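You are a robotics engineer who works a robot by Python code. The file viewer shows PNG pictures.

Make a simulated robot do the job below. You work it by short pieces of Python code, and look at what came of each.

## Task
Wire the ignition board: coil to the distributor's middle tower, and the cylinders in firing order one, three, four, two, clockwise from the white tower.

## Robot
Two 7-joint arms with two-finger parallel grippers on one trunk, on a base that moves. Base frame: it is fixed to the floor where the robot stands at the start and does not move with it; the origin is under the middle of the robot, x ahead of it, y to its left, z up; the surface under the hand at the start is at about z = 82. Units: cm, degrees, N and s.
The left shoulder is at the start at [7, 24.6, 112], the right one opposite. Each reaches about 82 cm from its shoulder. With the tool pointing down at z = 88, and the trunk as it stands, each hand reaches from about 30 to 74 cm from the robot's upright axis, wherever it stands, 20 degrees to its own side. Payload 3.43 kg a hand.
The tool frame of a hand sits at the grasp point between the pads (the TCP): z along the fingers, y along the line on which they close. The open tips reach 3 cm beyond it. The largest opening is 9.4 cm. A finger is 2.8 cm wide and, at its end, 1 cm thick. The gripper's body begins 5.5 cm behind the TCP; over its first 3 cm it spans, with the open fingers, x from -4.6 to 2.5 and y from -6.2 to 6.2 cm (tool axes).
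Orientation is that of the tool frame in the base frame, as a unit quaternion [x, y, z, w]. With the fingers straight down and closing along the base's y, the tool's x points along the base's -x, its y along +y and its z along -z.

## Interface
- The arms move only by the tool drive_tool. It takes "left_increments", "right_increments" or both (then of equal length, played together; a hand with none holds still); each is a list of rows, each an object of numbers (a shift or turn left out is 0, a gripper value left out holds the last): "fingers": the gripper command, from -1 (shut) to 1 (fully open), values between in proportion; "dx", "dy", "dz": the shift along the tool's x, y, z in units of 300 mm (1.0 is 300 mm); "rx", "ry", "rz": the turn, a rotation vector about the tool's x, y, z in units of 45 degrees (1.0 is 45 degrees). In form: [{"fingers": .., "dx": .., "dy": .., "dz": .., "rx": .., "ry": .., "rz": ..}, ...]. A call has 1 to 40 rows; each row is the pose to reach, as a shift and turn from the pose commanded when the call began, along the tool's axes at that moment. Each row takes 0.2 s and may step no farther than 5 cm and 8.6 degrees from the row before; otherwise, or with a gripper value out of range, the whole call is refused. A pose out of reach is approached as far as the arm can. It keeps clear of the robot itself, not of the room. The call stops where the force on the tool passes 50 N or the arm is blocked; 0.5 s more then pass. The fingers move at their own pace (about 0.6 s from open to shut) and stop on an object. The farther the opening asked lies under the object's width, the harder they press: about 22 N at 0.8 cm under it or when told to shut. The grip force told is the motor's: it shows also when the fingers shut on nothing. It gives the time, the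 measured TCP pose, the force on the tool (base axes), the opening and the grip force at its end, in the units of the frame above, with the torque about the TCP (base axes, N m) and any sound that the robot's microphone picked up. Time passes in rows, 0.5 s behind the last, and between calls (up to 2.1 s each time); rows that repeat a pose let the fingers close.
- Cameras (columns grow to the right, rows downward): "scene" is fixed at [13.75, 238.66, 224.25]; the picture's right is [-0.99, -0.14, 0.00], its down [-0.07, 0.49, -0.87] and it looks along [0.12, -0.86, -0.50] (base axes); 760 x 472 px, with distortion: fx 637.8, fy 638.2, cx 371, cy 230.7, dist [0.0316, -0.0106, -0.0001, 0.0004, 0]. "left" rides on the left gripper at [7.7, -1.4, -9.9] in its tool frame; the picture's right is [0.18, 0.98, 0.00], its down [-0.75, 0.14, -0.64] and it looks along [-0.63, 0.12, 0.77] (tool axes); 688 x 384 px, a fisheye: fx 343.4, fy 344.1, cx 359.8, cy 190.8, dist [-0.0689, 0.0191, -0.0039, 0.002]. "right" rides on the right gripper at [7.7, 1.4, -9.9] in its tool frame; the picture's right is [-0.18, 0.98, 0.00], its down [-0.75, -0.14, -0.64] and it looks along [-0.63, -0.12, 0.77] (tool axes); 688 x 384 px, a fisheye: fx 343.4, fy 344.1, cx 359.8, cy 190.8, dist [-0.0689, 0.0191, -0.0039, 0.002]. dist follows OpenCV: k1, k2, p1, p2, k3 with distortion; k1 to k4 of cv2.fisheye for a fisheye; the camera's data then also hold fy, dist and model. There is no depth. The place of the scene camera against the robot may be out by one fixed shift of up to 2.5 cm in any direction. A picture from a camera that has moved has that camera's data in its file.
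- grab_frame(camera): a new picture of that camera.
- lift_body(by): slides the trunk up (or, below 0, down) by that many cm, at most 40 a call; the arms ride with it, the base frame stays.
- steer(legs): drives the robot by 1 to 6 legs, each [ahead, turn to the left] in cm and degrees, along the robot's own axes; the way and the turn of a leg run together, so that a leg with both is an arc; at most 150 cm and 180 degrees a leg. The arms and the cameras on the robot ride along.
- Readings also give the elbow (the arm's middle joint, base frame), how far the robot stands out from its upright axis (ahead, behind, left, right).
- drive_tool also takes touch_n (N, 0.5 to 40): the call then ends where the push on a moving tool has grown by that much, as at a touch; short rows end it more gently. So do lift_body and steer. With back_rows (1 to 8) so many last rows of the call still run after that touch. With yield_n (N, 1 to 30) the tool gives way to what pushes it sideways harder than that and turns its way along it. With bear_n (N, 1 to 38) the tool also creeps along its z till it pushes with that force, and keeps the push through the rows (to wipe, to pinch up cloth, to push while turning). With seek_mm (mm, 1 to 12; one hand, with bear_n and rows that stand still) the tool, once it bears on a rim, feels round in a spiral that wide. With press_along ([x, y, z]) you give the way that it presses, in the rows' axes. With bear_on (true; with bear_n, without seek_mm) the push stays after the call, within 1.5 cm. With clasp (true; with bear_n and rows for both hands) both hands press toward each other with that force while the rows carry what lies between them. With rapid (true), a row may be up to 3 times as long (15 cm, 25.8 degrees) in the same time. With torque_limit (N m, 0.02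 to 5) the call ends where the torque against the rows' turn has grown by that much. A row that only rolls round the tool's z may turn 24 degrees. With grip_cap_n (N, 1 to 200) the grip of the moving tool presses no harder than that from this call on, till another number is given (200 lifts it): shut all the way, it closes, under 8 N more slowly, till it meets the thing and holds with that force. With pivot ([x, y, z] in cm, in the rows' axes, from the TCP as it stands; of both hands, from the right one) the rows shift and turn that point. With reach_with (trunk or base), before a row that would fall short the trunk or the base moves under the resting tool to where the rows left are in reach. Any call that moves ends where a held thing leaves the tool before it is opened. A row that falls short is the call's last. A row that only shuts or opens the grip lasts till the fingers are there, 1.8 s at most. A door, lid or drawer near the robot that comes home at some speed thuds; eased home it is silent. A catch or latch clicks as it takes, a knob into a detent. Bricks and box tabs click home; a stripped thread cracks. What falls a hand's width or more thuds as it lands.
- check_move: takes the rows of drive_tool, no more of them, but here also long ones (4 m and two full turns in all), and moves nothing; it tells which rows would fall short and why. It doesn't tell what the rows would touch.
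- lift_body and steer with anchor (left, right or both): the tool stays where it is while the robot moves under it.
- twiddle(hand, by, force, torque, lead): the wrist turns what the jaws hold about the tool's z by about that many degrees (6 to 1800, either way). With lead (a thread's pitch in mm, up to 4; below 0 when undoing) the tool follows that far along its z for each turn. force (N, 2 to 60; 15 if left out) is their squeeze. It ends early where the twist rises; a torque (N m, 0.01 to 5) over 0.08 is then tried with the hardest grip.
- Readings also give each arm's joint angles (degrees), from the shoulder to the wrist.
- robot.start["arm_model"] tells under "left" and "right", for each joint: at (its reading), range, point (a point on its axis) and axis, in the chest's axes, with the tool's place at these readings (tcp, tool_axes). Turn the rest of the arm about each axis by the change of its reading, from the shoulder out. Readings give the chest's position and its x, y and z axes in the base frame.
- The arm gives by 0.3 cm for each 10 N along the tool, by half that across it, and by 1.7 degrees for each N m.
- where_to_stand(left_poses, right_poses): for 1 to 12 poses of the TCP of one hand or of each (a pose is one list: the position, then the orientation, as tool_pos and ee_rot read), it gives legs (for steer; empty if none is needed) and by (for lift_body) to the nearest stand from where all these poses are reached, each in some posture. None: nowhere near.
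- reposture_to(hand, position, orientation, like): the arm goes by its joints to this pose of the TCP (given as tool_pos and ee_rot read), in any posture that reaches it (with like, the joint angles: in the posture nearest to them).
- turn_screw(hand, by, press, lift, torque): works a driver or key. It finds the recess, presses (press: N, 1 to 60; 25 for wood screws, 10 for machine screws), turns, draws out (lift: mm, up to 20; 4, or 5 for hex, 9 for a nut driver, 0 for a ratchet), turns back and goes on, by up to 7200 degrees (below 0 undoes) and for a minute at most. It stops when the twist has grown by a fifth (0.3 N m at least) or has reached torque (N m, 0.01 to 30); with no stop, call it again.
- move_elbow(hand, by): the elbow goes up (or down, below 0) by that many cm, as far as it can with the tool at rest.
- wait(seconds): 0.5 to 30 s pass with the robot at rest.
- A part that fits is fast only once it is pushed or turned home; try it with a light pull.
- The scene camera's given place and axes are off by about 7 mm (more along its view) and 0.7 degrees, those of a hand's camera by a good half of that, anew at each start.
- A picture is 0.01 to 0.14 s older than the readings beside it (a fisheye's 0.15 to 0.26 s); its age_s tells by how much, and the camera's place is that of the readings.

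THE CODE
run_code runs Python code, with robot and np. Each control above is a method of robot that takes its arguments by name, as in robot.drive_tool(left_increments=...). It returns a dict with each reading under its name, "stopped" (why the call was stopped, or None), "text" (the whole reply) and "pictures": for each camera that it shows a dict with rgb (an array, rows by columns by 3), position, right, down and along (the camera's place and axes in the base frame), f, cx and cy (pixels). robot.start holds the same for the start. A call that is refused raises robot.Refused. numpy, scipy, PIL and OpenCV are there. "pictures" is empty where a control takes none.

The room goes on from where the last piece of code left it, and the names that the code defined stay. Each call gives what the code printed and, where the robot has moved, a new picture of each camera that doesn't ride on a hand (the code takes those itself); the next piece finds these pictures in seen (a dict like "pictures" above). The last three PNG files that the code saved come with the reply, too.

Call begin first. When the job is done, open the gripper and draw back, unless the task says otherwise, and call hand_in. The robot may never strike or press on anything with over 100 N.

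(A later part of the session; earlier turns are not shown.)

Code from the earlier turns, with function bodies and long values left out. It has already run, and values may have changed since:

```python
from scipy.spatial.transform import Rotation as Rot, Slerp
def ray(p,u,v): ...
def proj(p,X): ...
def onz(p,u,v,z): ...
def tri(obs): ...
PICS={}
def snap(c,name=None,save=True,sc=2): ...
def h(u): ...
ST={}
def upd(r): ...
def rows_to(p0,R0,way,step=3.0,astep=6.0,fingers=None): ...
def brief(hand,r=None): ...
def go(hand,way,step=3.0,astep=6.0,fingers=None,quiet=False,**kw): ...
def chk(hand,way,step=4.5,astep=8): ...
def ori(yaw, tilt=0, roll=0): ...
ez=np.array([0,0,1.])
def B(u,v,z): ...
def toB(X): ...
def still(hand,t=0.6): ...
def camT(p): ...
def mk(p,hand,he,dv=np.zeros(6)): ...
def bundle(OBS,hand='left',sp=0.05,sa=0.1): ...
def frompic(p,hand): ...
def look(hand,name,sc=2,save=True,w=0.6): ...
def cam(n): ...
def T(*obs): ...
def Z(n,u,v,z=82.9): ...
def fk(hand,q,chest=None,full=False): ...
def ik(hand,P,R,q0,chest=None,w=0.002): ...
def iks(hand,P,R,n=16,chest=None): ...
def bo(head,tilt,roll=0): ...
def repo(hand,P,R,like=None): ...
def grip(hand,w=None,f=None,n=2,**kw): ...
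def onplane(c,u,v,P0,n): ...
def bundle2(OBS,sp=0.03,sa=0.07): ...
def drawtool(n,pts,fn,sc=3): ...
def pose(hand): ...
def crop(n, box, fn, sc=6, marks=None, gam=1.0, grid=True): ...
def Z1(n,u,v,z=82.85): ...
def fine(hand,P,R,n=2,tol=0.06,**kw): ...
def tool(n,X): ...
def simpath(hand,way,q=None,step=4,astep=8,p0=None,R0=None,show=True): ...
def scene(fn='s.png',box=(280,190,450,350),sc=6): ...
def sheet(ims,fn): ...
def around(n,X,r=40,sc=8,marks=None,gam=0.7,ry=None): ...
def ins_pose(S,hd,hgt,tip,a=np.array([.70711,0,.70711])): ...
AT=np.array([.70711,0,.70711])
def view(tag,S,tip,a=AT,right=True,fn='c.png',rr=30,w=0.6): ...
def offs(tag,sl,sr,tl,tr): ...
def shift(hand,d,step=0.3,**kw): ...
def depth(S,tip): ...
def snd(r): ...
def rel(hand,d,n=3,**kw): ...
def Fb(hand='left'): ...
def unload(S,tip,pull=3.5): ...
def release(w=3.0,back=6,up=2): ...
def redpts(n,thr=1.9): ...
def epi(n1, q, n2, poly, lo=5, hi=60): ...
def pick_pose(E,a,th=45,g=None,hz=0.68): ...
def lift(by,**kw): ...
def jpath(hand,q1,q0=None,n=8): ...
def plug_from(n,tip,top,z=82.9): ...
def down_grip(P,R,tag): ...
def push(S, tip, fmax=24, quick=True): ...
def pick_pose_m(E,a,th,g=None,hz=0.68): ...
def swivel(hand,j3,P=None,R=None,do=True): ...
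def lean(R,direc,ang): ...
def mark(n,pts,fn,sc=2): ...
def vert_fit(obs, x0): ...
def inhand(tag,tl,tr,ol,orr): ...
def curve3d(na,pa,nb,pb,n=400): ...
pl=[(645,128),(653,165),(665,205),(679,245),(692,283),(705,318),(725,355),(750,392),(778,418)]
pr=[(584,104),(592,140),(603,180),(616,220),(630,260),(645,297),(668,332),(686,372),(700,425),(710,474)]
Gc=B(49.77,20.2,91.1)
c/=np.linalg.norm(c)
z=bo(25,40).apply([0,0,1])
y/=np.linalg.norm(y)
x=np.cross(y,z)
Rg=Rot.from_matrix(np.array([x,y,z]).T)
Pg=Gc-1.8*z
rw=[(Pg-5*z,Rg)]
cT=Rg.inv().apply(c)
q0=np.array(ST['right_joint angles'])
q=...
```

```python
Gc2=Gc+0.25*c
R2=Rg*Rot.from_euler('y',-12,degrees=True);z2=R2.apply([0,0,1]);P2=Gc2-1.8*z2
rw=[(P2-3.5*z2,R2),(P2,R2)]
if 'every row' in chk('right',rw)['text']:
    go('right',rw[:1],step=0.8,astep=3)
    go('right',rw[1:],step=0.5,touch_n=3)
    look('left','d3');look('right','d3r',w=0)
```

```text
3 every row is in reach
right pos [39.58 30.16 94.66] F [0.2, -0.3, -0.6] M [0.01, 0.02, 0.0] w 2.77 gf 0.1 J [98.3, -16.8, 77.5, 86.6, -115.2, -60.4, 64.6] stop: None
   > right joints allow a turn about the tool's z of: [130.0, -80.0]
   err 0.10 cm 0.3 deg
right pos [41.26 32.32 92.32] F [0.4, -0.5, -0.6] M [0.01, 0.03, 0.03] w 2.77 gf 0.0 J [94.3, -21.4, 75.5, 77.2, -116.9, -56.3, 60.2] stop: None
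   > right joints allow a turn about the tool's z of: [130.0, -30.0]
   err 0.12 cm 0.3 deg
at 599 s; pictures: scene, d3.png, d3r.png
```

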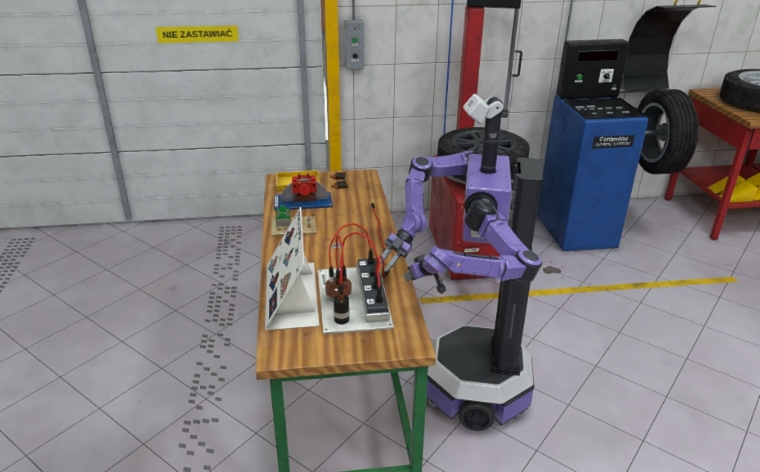

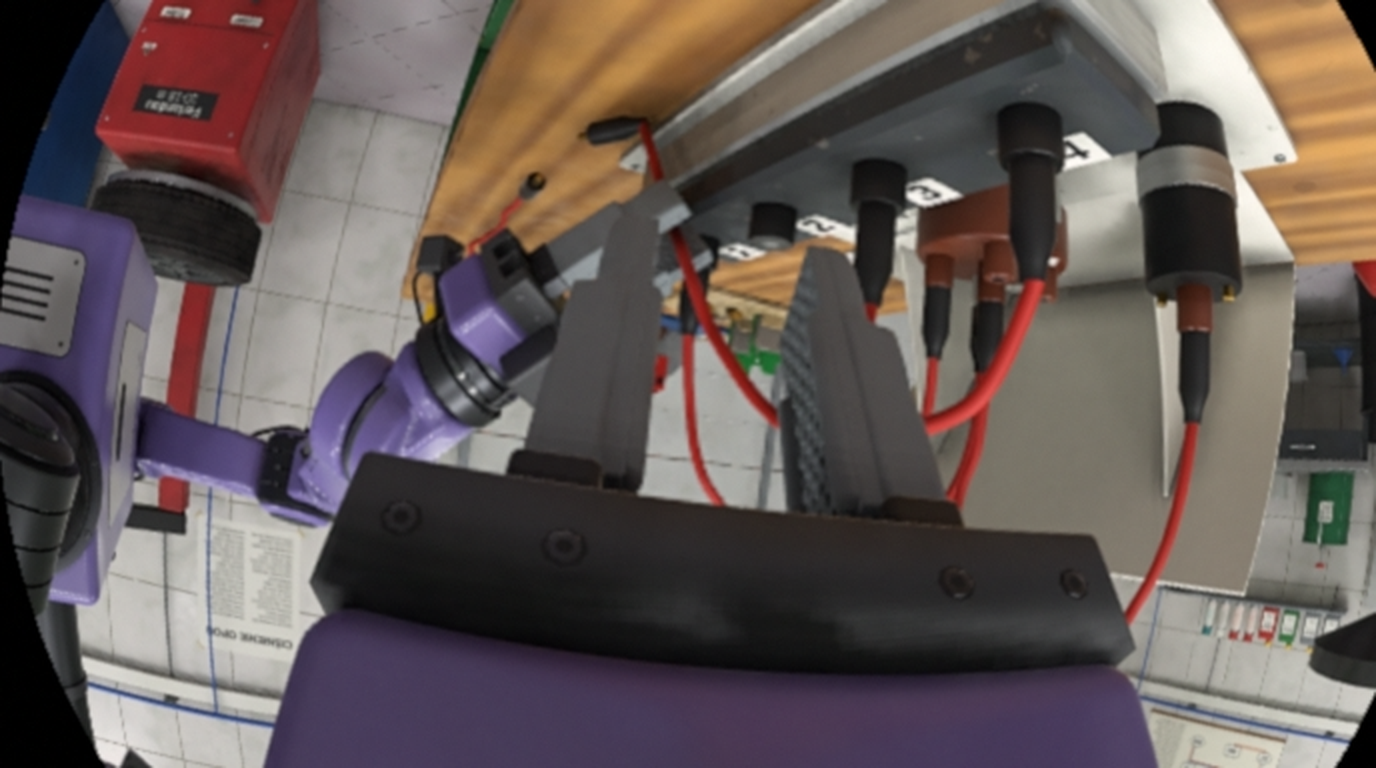

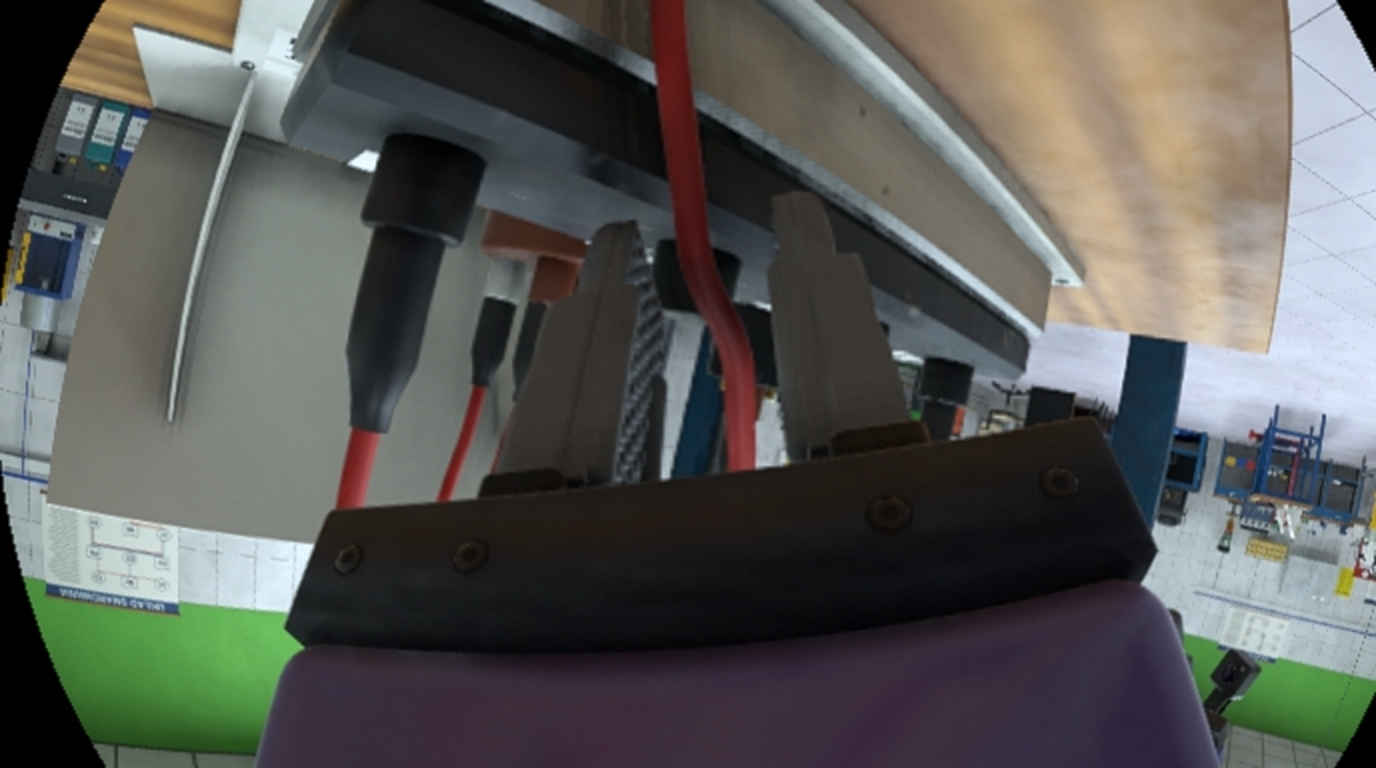

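```python
grip('right',f=-1,n=6,grip_cap_n=10)
p,R=pose('right')
Rh=bo(48,58);Ph=B(46.5,20,104)-1.8*Rh.apply([0,0,1])
rw=[(p+B(-2.5,-0.5,3.5),R),(Ph,Rh)]
simpath('right',rw)
if 'every row' in chk('right',rw)['text']:
    go('right',rw,step=0.8,astep=3)
    look('left','d4',w=2);look('right','d4r',w=0);scene()
```

```text
right pos [41.27 32.36 92.31] F [-0.3, -0.1, 0.6] M [-0.03, 0.01, 0.0] w 0.63 gf 17.8 J [94.4, -21.5, 75.5, 77.0, -116.6, -56.2, 60.0] stop: None
   > right joints allow a turn about the tool's z of: [130.0, -30.0]
[46.14 19.19 95.77] [  99.  -19.   79.   85. -113.  -62.   64.] maxerr 0.00 maxstep 4 elbow [ 28. -21. 115.]
[ 45.48  18.87 104.95] [  98.   -9.   91.   92. -113.  -54.   70.] maxerr 0.00 maxstep 4 elbow [ 29. -26. 115.]
4 every row is in reach
right pos [ 38.7   30.66 105.22] F [0.0, 0.7, -0.5] M [-0.07, 0.01, 0.01] w 0.63 gf 18.8 J [98.5, -8.8, 90.8, 91.8, -111.2, -54.2, 69.6] stop: None
   > right joints allow a turn about the tool's z of: [120.0, -170.0]
   err 0.16 cm 0.2 deg
at 608 s; pictures: scene, d4.png, d4r.png, s.png
```

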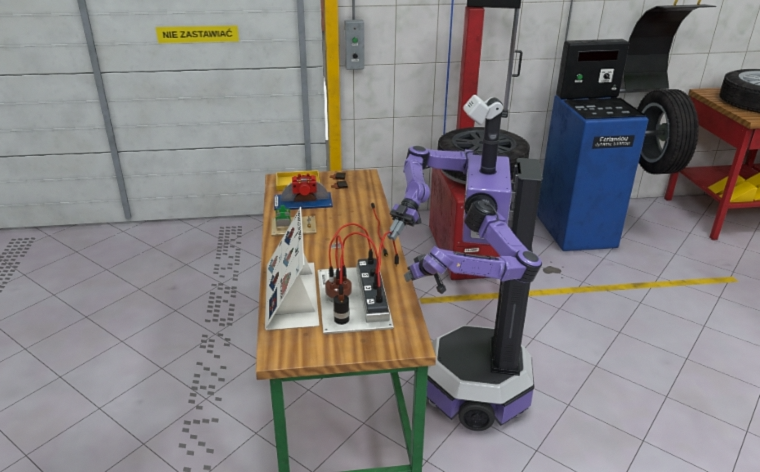

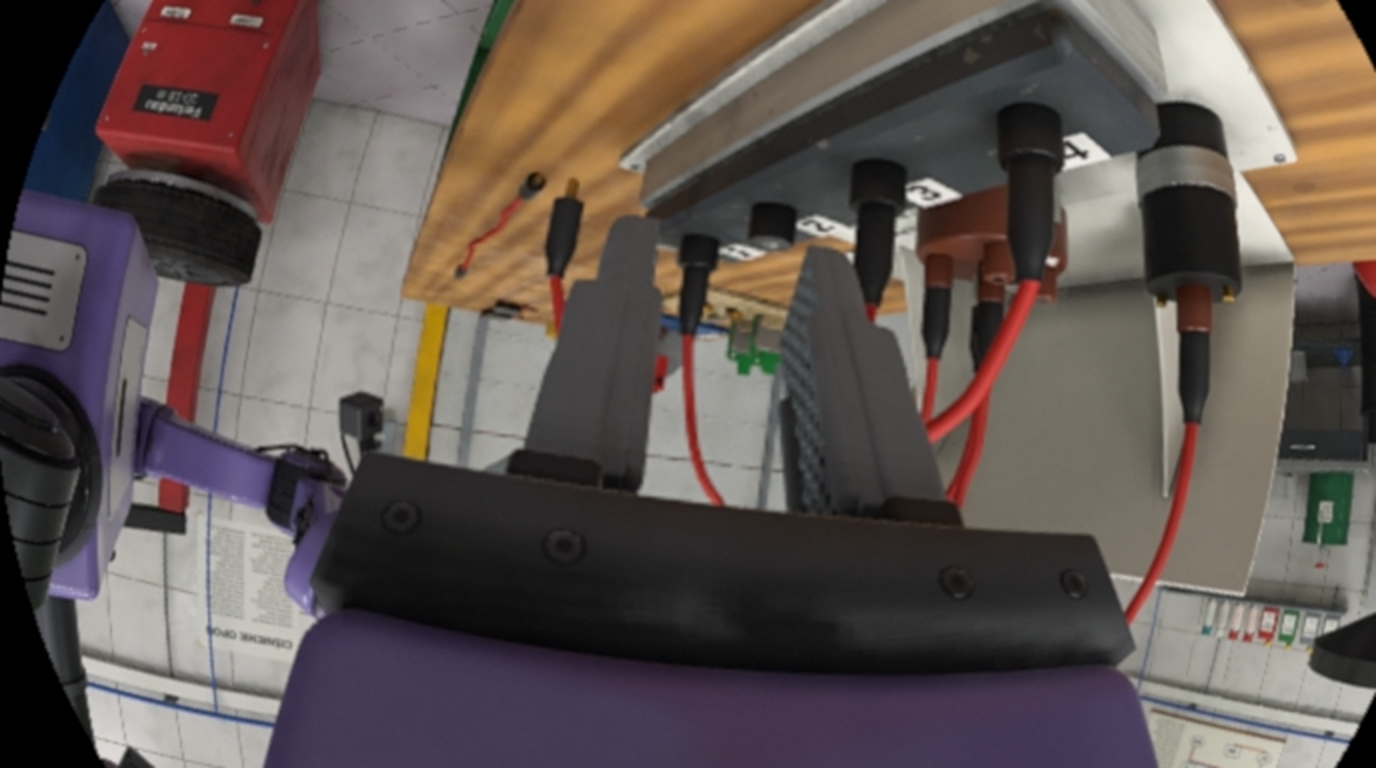

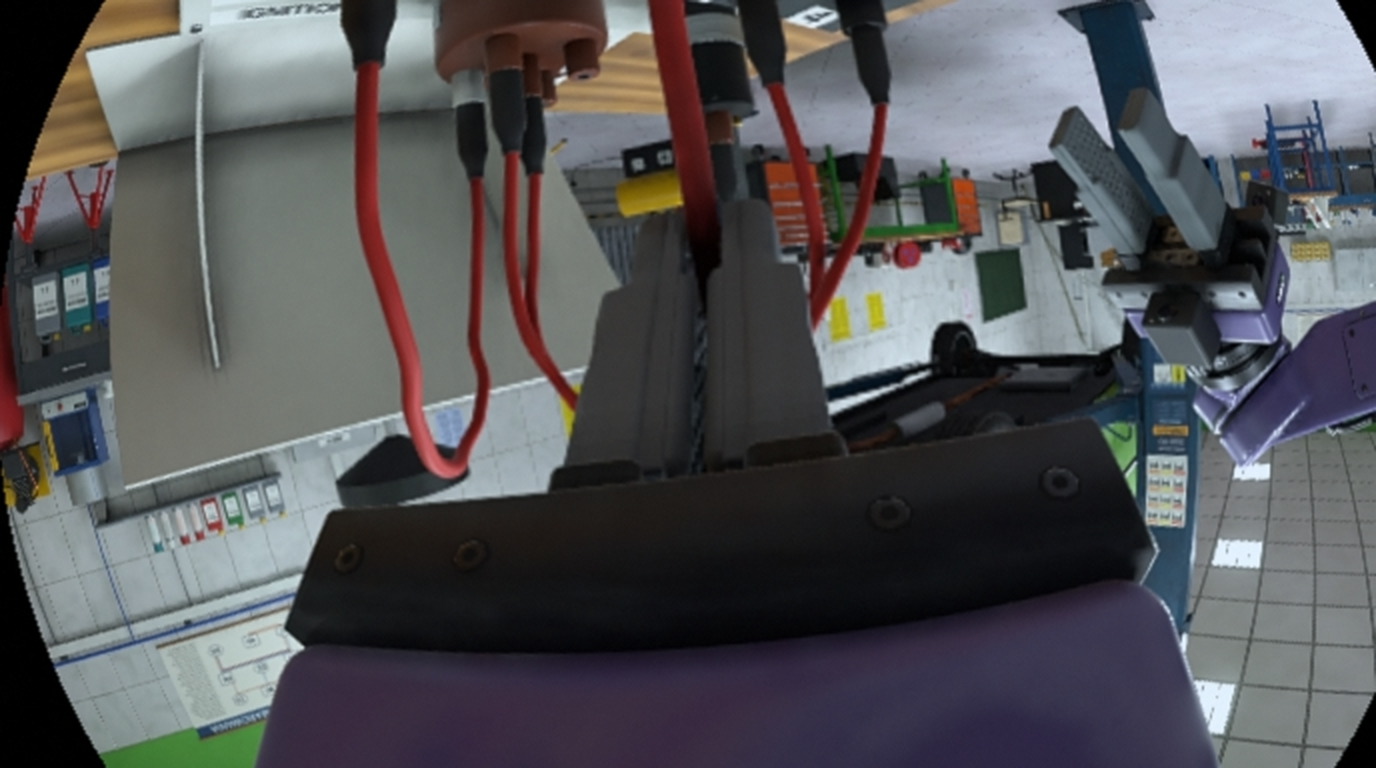

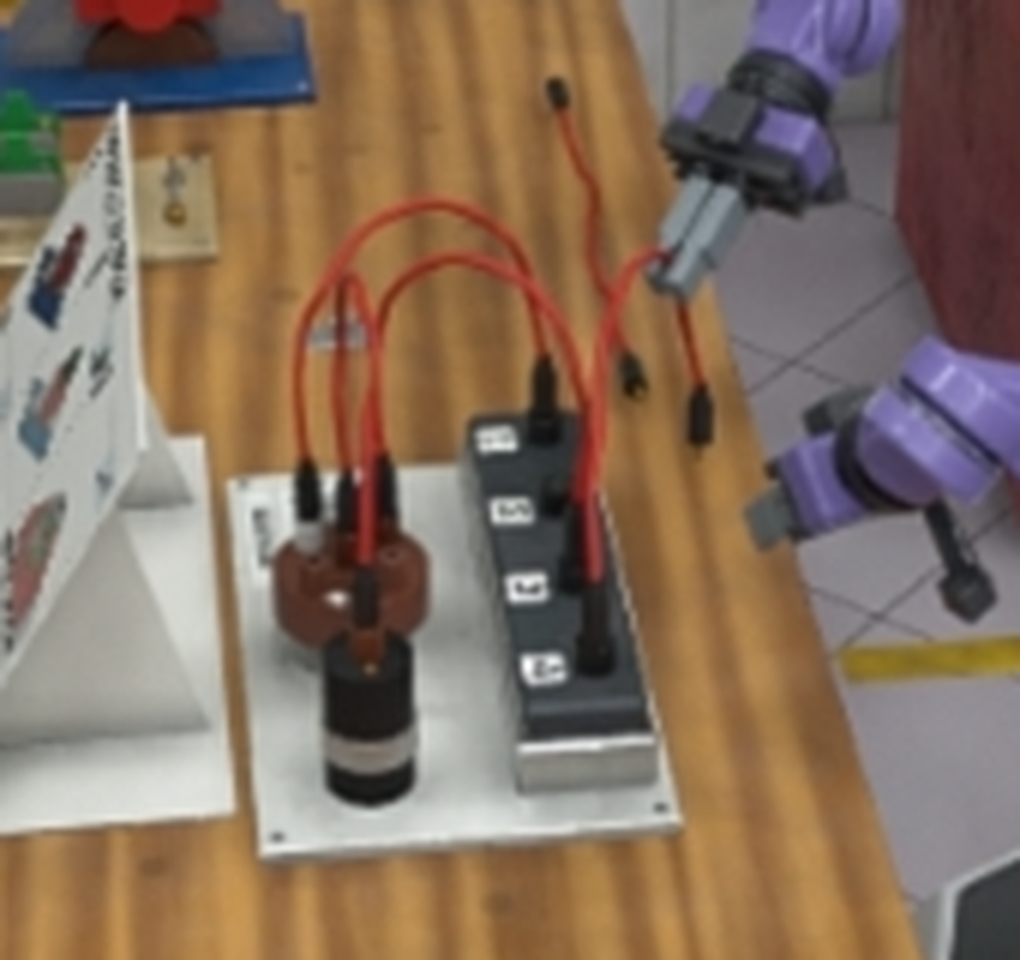

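```python
Xt=vert_fit([('d4',0,575,178),('d4',1.43,570,201),('d4',5.83,555,275)],B(44,17,89))
p,R=pose('right')
rw=[(p+B(1.8,0.7,0),R)]
if 'every row' in chk('right',rw)['text']: go('right',rw,step=0.3)
Xt=Xt+B(1.8,0.7,0)
tip45=np.array([1.6,0.05,5.0])
Pl,Rl=ins_pose(Xt,-72,0,tip45);hv=B(np.cos(np.radians(-72)),np.sin(np.radians(-72)),0)
lw=[(Pl-8*hv+[0,0,1],Rl)]
simpath('left',lw+[(Pl,Rl)])
if 'every row' in chk('left',lw+[(Pl,Rl)])['text']:
    go('left',lw,fingers=4.2/4.7-1,step=2)
    look('left','d5',w=1.5);scene()
```

```text
tip [44.39 17.51 88.75] [-0.2  0.  -0.1 -0.1  0.2  0.1]
1 every row is in reach
right pos [ 40.12  31.93 105.04] F [-0.5, 0.1, -0.8] M [-0.05, -0.02, -0.04] w 0.63 gf 18.4 J [98.4, -10.9, 90.5, 86.6, -109.8, -51.6, 65.5] stop: None
   > right joints allow a turn about the tool's z of: [120.0, -180.0]
   err 0.14 cm 0.1 deg
[42.93 28.09 94.41] [112. 128.  71. 130. -41. -83. -33.] maxerr 0.00 maxstep 7 elbow [  6.  49. 104.]
[45.4  20.48 93.41] [113. 116.  63. 133. -53. -68. -26.] maxerr 0.00 maxstep 5 elbow [ 12.  50. 106.]
6 every row is in reach
left pos [33.64 38.86 94.14] F [-0.1, -0.7, 0.4] M [-0.02, 0.01, -0.02] w 4.12 gf 0.1 J [110.8, 127.7, 70.9, 129.9, -40.9, -82.5, -33.3] stop: None
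   > left joints allow a turn about the tool's z of: [160.0, -290.0]
   err 0.23 cm 0.3 deg
at 614 s; pictures: scene, d5.png, s.png
```

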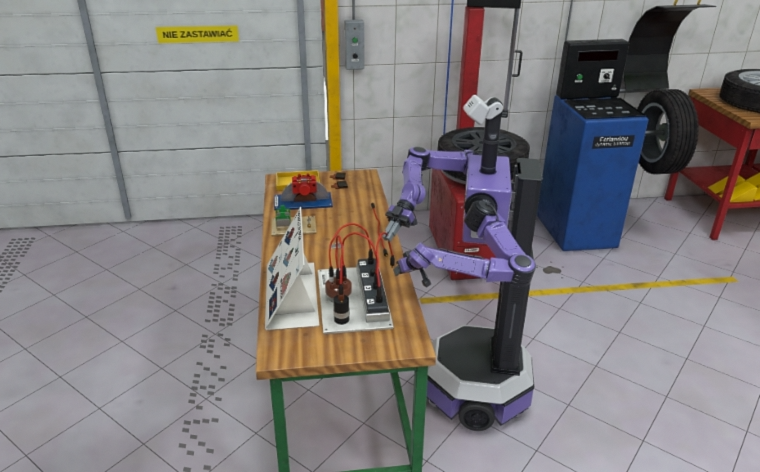

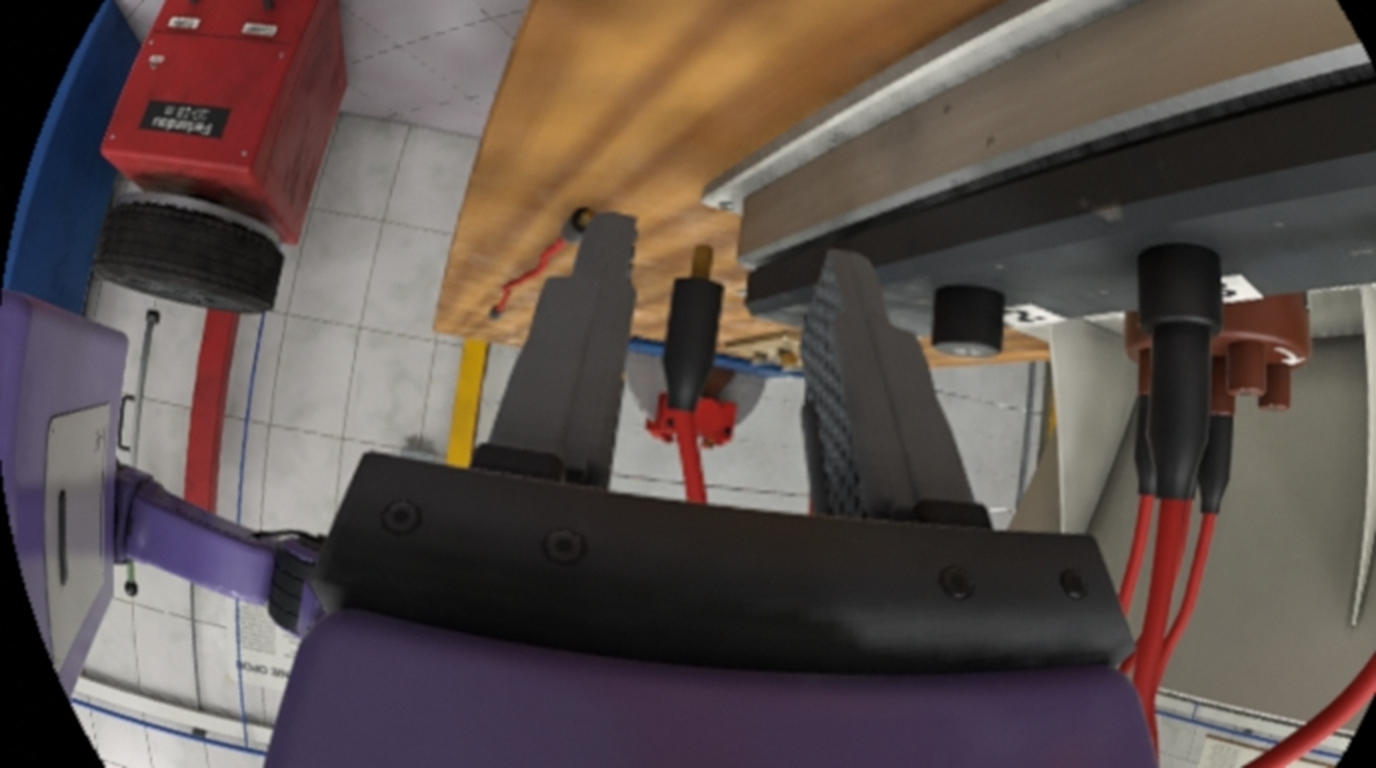

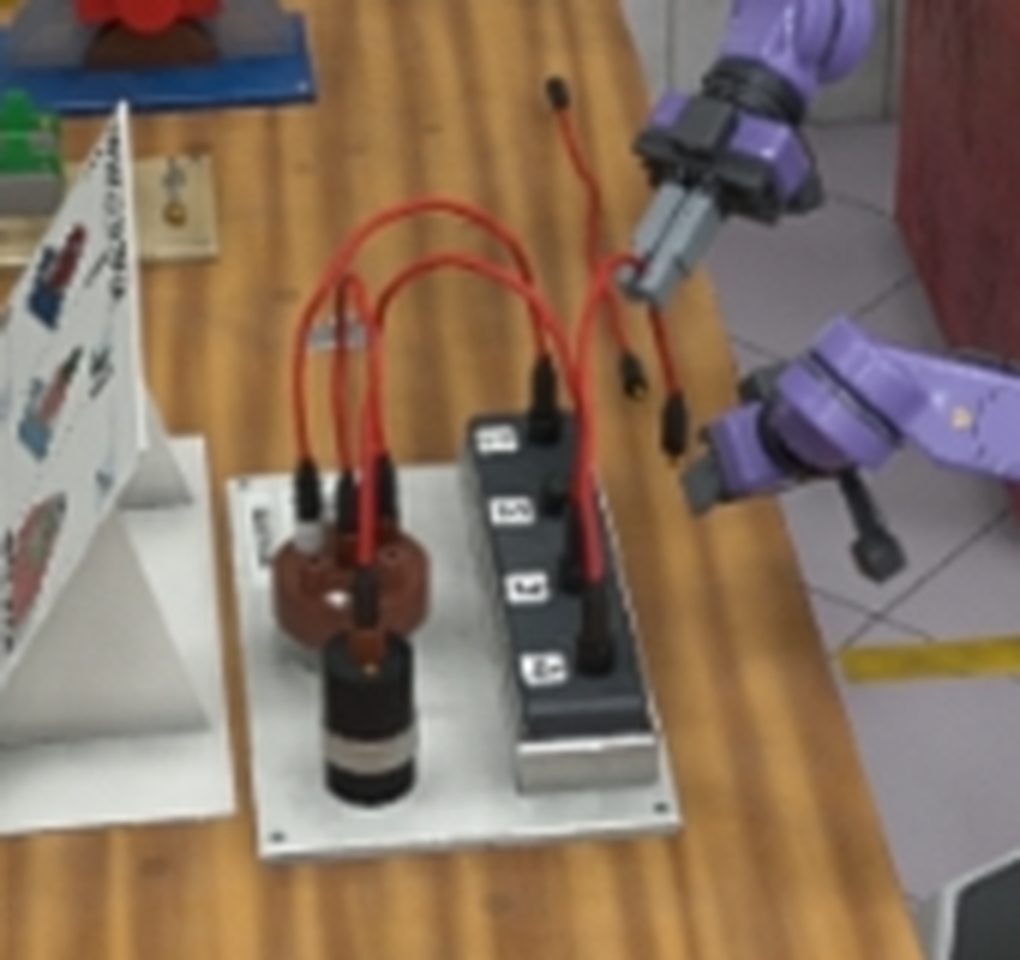

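```python
p,R=pose('left')
lw=[(p+B(-4.5,-2.0,0),bo(-55,45))]
lw2=[(p+B(0,-3.0,-4),R)]
simpath('left',lw2)
if 'every row' in chk('left',lw2)['text']:
    go('left',lw2,step=1.5)
    look('left','d6',w=1)
```

```text
[43.04 25.17 90.25] [111. 126.  62. 132. -50. -73. -36.] maxerr 0.00 maxstep 5 elbow [  7.  49. 104.]
2 every row is in reach
left pos [34.51 35.94 90.16] F [-0.7, -0.3, -0.4] M [-0.03, -0.01, 0.01] w 4.12 gf 0.1 J [113.1, 126.7, 60.1, 132.1, -51.0, -73.6, -35.4] stop: None
   > left joints allow a turn about the tool's z of: [150.0, -300.0]
   err 0.16 cm 0.2 deg
at 617 s; pictures: scene, d6.png
```

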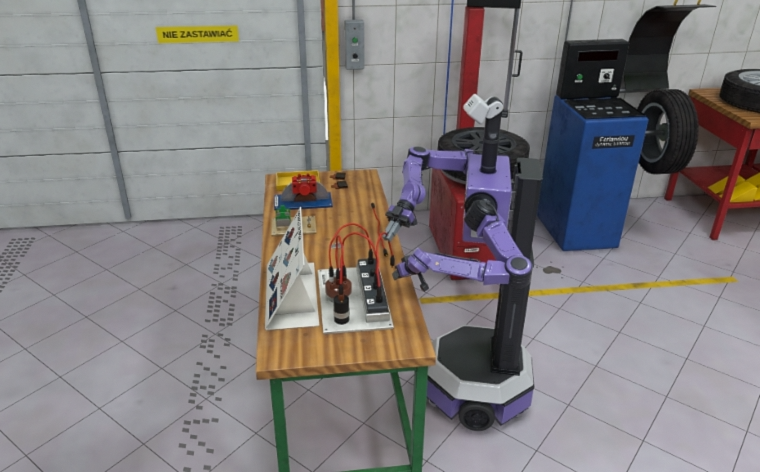

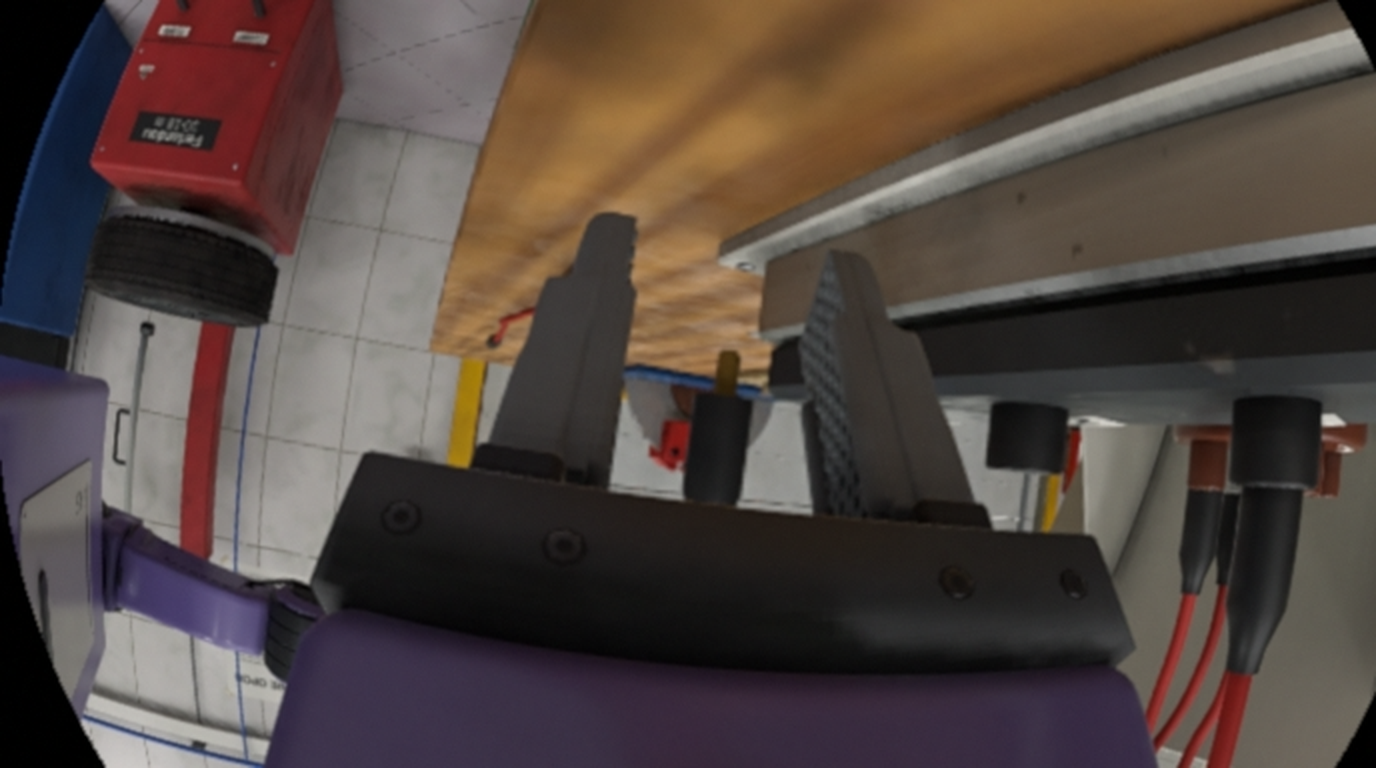

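```python
Xt=vert_fit([('d5',0,704,245),('d5',1.43,698,281),('d5',5.83,681,408),('d6',0,729,350),('d6',1.43,723,396)],Xt)
Pl,Rl=ins_pose(Xt,-72,0,tip45)
lw=[(Pl-4.5*hv,Rl),(Pl-2.5*hv,Rl)]
if 'every row' in chk('left',lw)['text']:
    go('left',lw,step=0.8)
    look('left','d7',w=1)
    print(proj(cam('d7'),Xt)*2,proj(cam('d7'),Xt+5.83*ez)*2)
```

```text
tip [46.18 18.59 88.86] [-0.5 -0.1 -0.3  1.3 -0.6  0.9  0.7 -1.2  0.5 -0.6]
2 every row is in reach
left pos [36.73 34.8  93.4 ] F [0.6, -0.6, 0.3] M [0.01, -0.01, 0.02] w 4.12 gf 0.0 J [113.8, 121.2, 64.1, 132.4, -49.5, -73.1, -29.4] stop: None
   > left joints allow a turn about the tool's z of: [160.0, -290.0]
   err 0.10 cm 0.2 deg
[718.65 219.5 ] [690.9  430.12]
at 620 s; pictures: scene, d7.png
```

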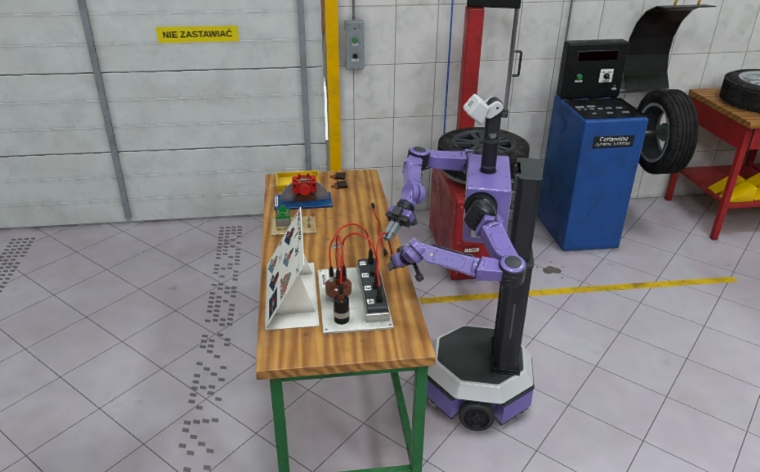

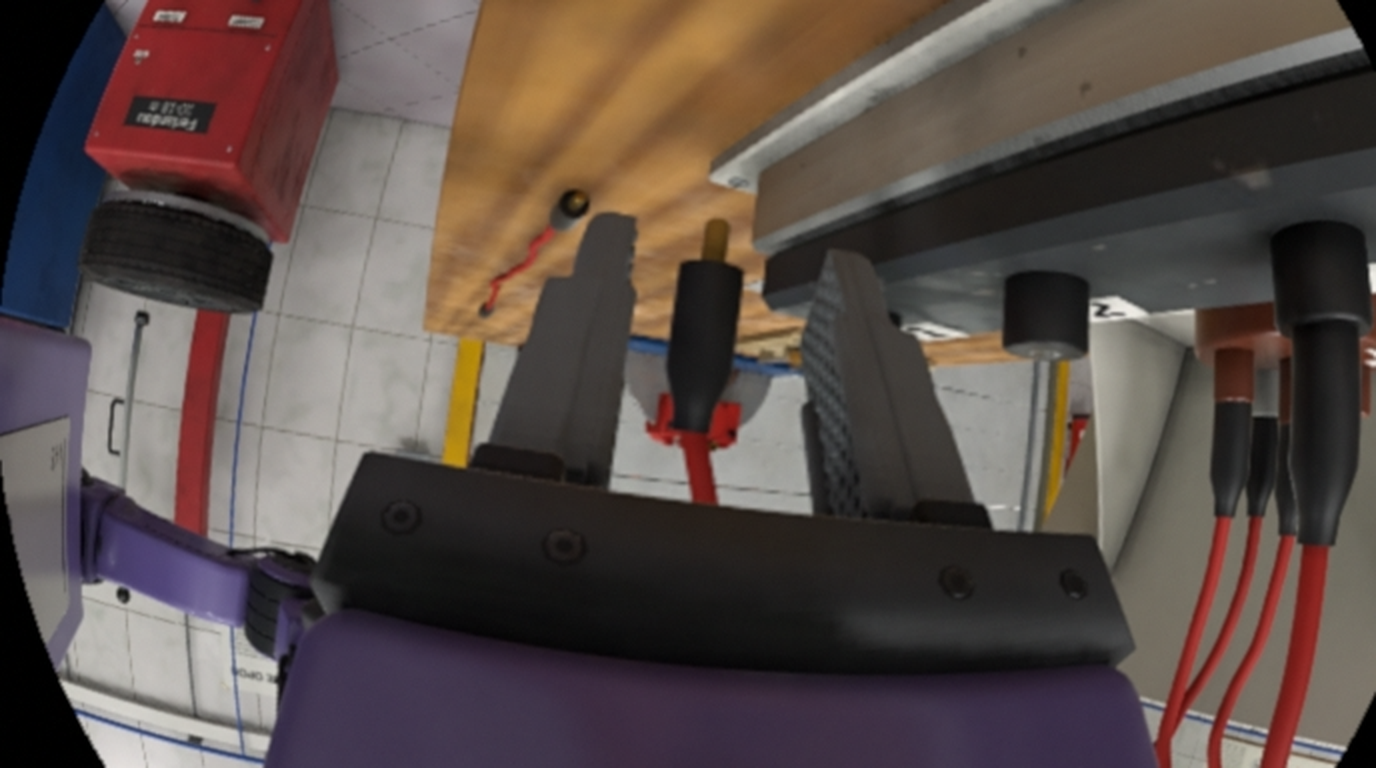

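```python
lw=[(Pl+0.3*hv+[0,0,0.12],Rl)]
go('left',lw,step=0.4,touch_n=3)
look('left','d8',w=0.8)
print(proj(cam('d8'),Xt)*2,proj(cam('d8'),Xt+5.83*ez)*2)
grip('left',f=-1,n=4)
look('left','d9')
```

```text
left pos [38.2  32.45 93.59] F [0.5, 0.0, -0.1] M [-0.04, -0.01, -0.01] w 4.12 gf 0.0 J [114.2, 116.0, 62.4, 133.1, -53.0, -68.1, -26.0] stop: None
   > left joints allow a turn about the tool's z of: [170.0, -210.0]
   err 0.08 cm 0.2 deg
[733.45 174.05] [701.38 420.11]
left pos [38.24 32.42 93.55] F [-0.5, 0.5, 0.4] M [-0.01, -0.01, -0.01] w 1.65 gf 22.4 J [114.2, 115.8, 62.3, 133.1, -53.1, -67.9, -26.0] stop: None
   > left joints allow a turn about the tool's z of: [170.0, -210.0]
at 624 s; pictures: scene, d8.png, d9.png
```

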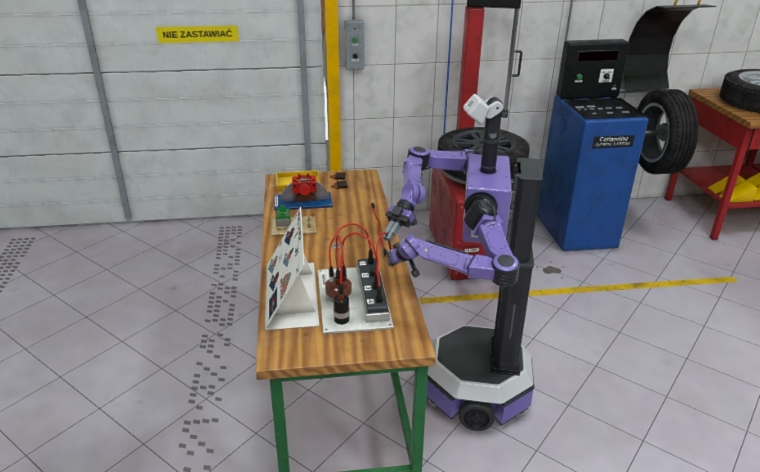

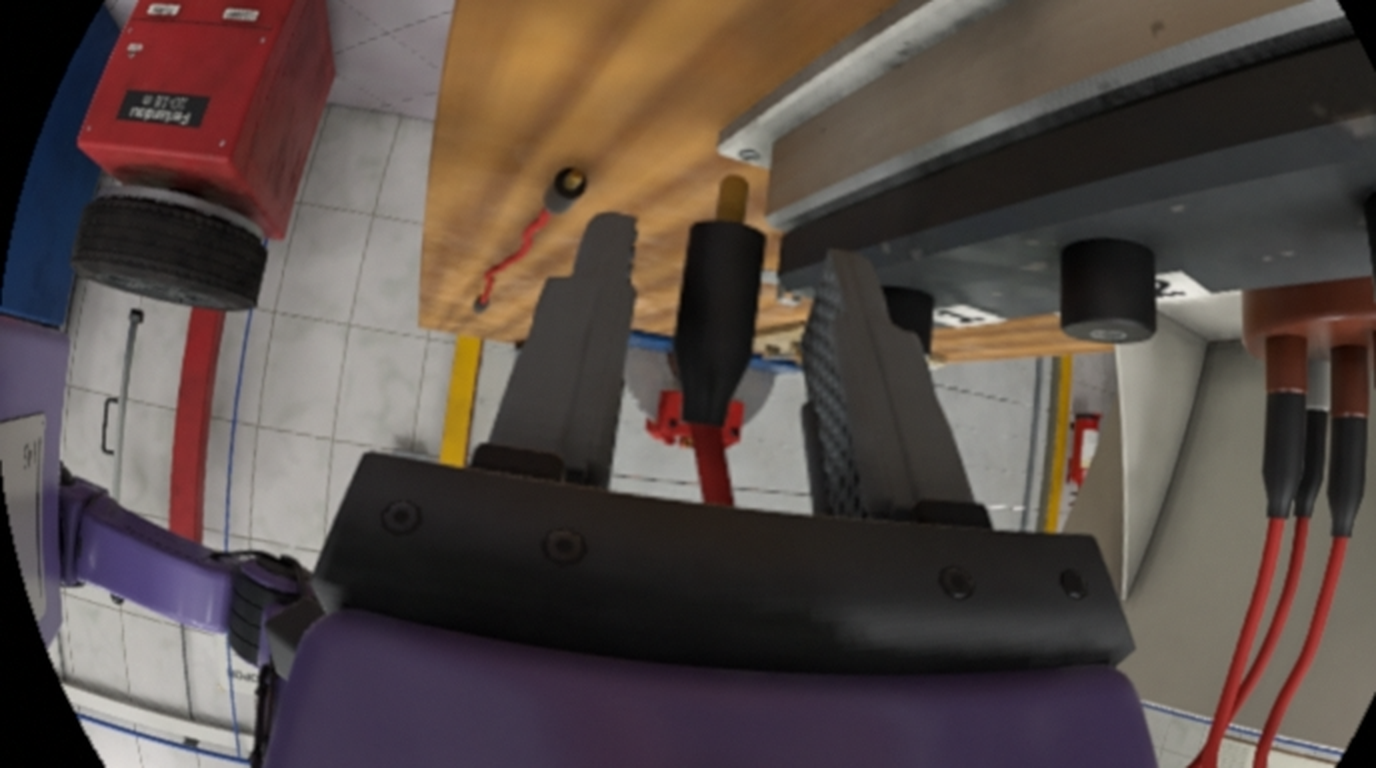

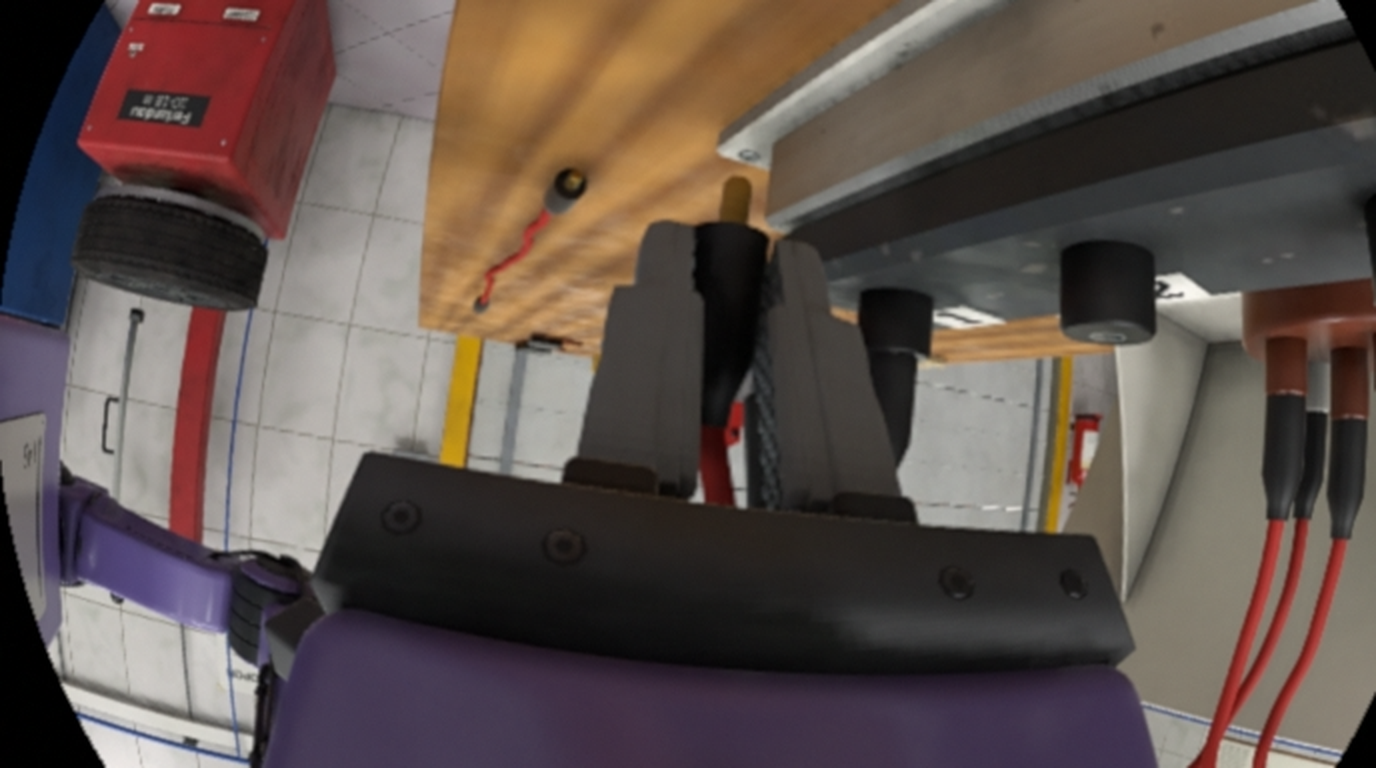

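```python
grip('right',4,grip_cap_n=200)
p,R=pose('right');z=R.apply([0,0,1])
rw=[(p-4*z,R),(B(38,10,103),bo(40,45))]
if 'every row' in chk('right',rw)['text']: go('right',rw,step=1.0)
p,R=pose('left')
lw=[(p+B(-1.5,4,5),bo(-68,45))]
if 'every row' in chk('left',lw)['text']: go('left',lw,step=0.8)
rw=[(B(37,14,100),bo(32,35))]
if 'every row' in chk('right',rw)['text']: go('right',rw,fingers=1)
look('left','e1',save=False);look('right','e1r',w=0)
tp,tR=PICS['e1']['tp'],PICS['e1']['tR']
tipT=np.array([1.7,0.05,4.87])
m=[tp+tR.apply(tipT-k*AT) for k in (0,1.43,5.83)]
sheet([around('e1',(m[0]+m[2])/2,72,5,m),around('e1r',(m[0]+m[2])/2,60,6,m)],'c.png');scene()
```

```text
right pos [ 40.14  31.86 105.19] F [-0.2, 0.1, -0.3] M [0.01, -0.01, -0.02] w 4.04 gf 0.1 J [98.2, -11.0, 90.3, 86.5, -110.1, -51.5, 65.6] stop: None
   > right joints allow a turn about the tool's z of: [120.0, -180.0]
4 every row is in reach
right pos [ 33.7   20.09 103.03] F [-0.3, 0.9, 0.1] M [0.02, -0.02, 0.01] w 4.04 gf 0.0 J [105.8, 3.6, 89.5, 114.4, -96.5, -71.2, 86.8] stop: None
   > right joints allow a turn about the tool's z of: [90.0, -260.0]
   err 0.08 cm 0.1 deg
2 every row is in reach
left pos [35.65 35.67 98.56] F [-0.2, -0.4, -0.3] M [0.0, -0.01, 0.03] w 1.65 gf 21.7 J [113.7, 123.7, 74.9, 134.7, -43.5, -80.4, -19.4] stop: None
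   > left joints allow a turn about the tool's z of: [180.0, -270.0]
   err 0.20 cm 0.2 deg
2 every row is in reach
right pos [ 31.71  23.57 100.1 ] F [0.3, 0.4, 0.3] M [0.02, 0.0, -0.03] w 9.36 gf 0.0 J [108.7, -10.3, 87.6, 102.3, -84.0, -79.1, 95.0] stop: None
   > right joints allow a turn about the tool's z of: [80.0, -260.0]
   err 0.26 cm 0.2 deg
at 633 s; pictures: scene, e1r.png, c.png, s.png
```

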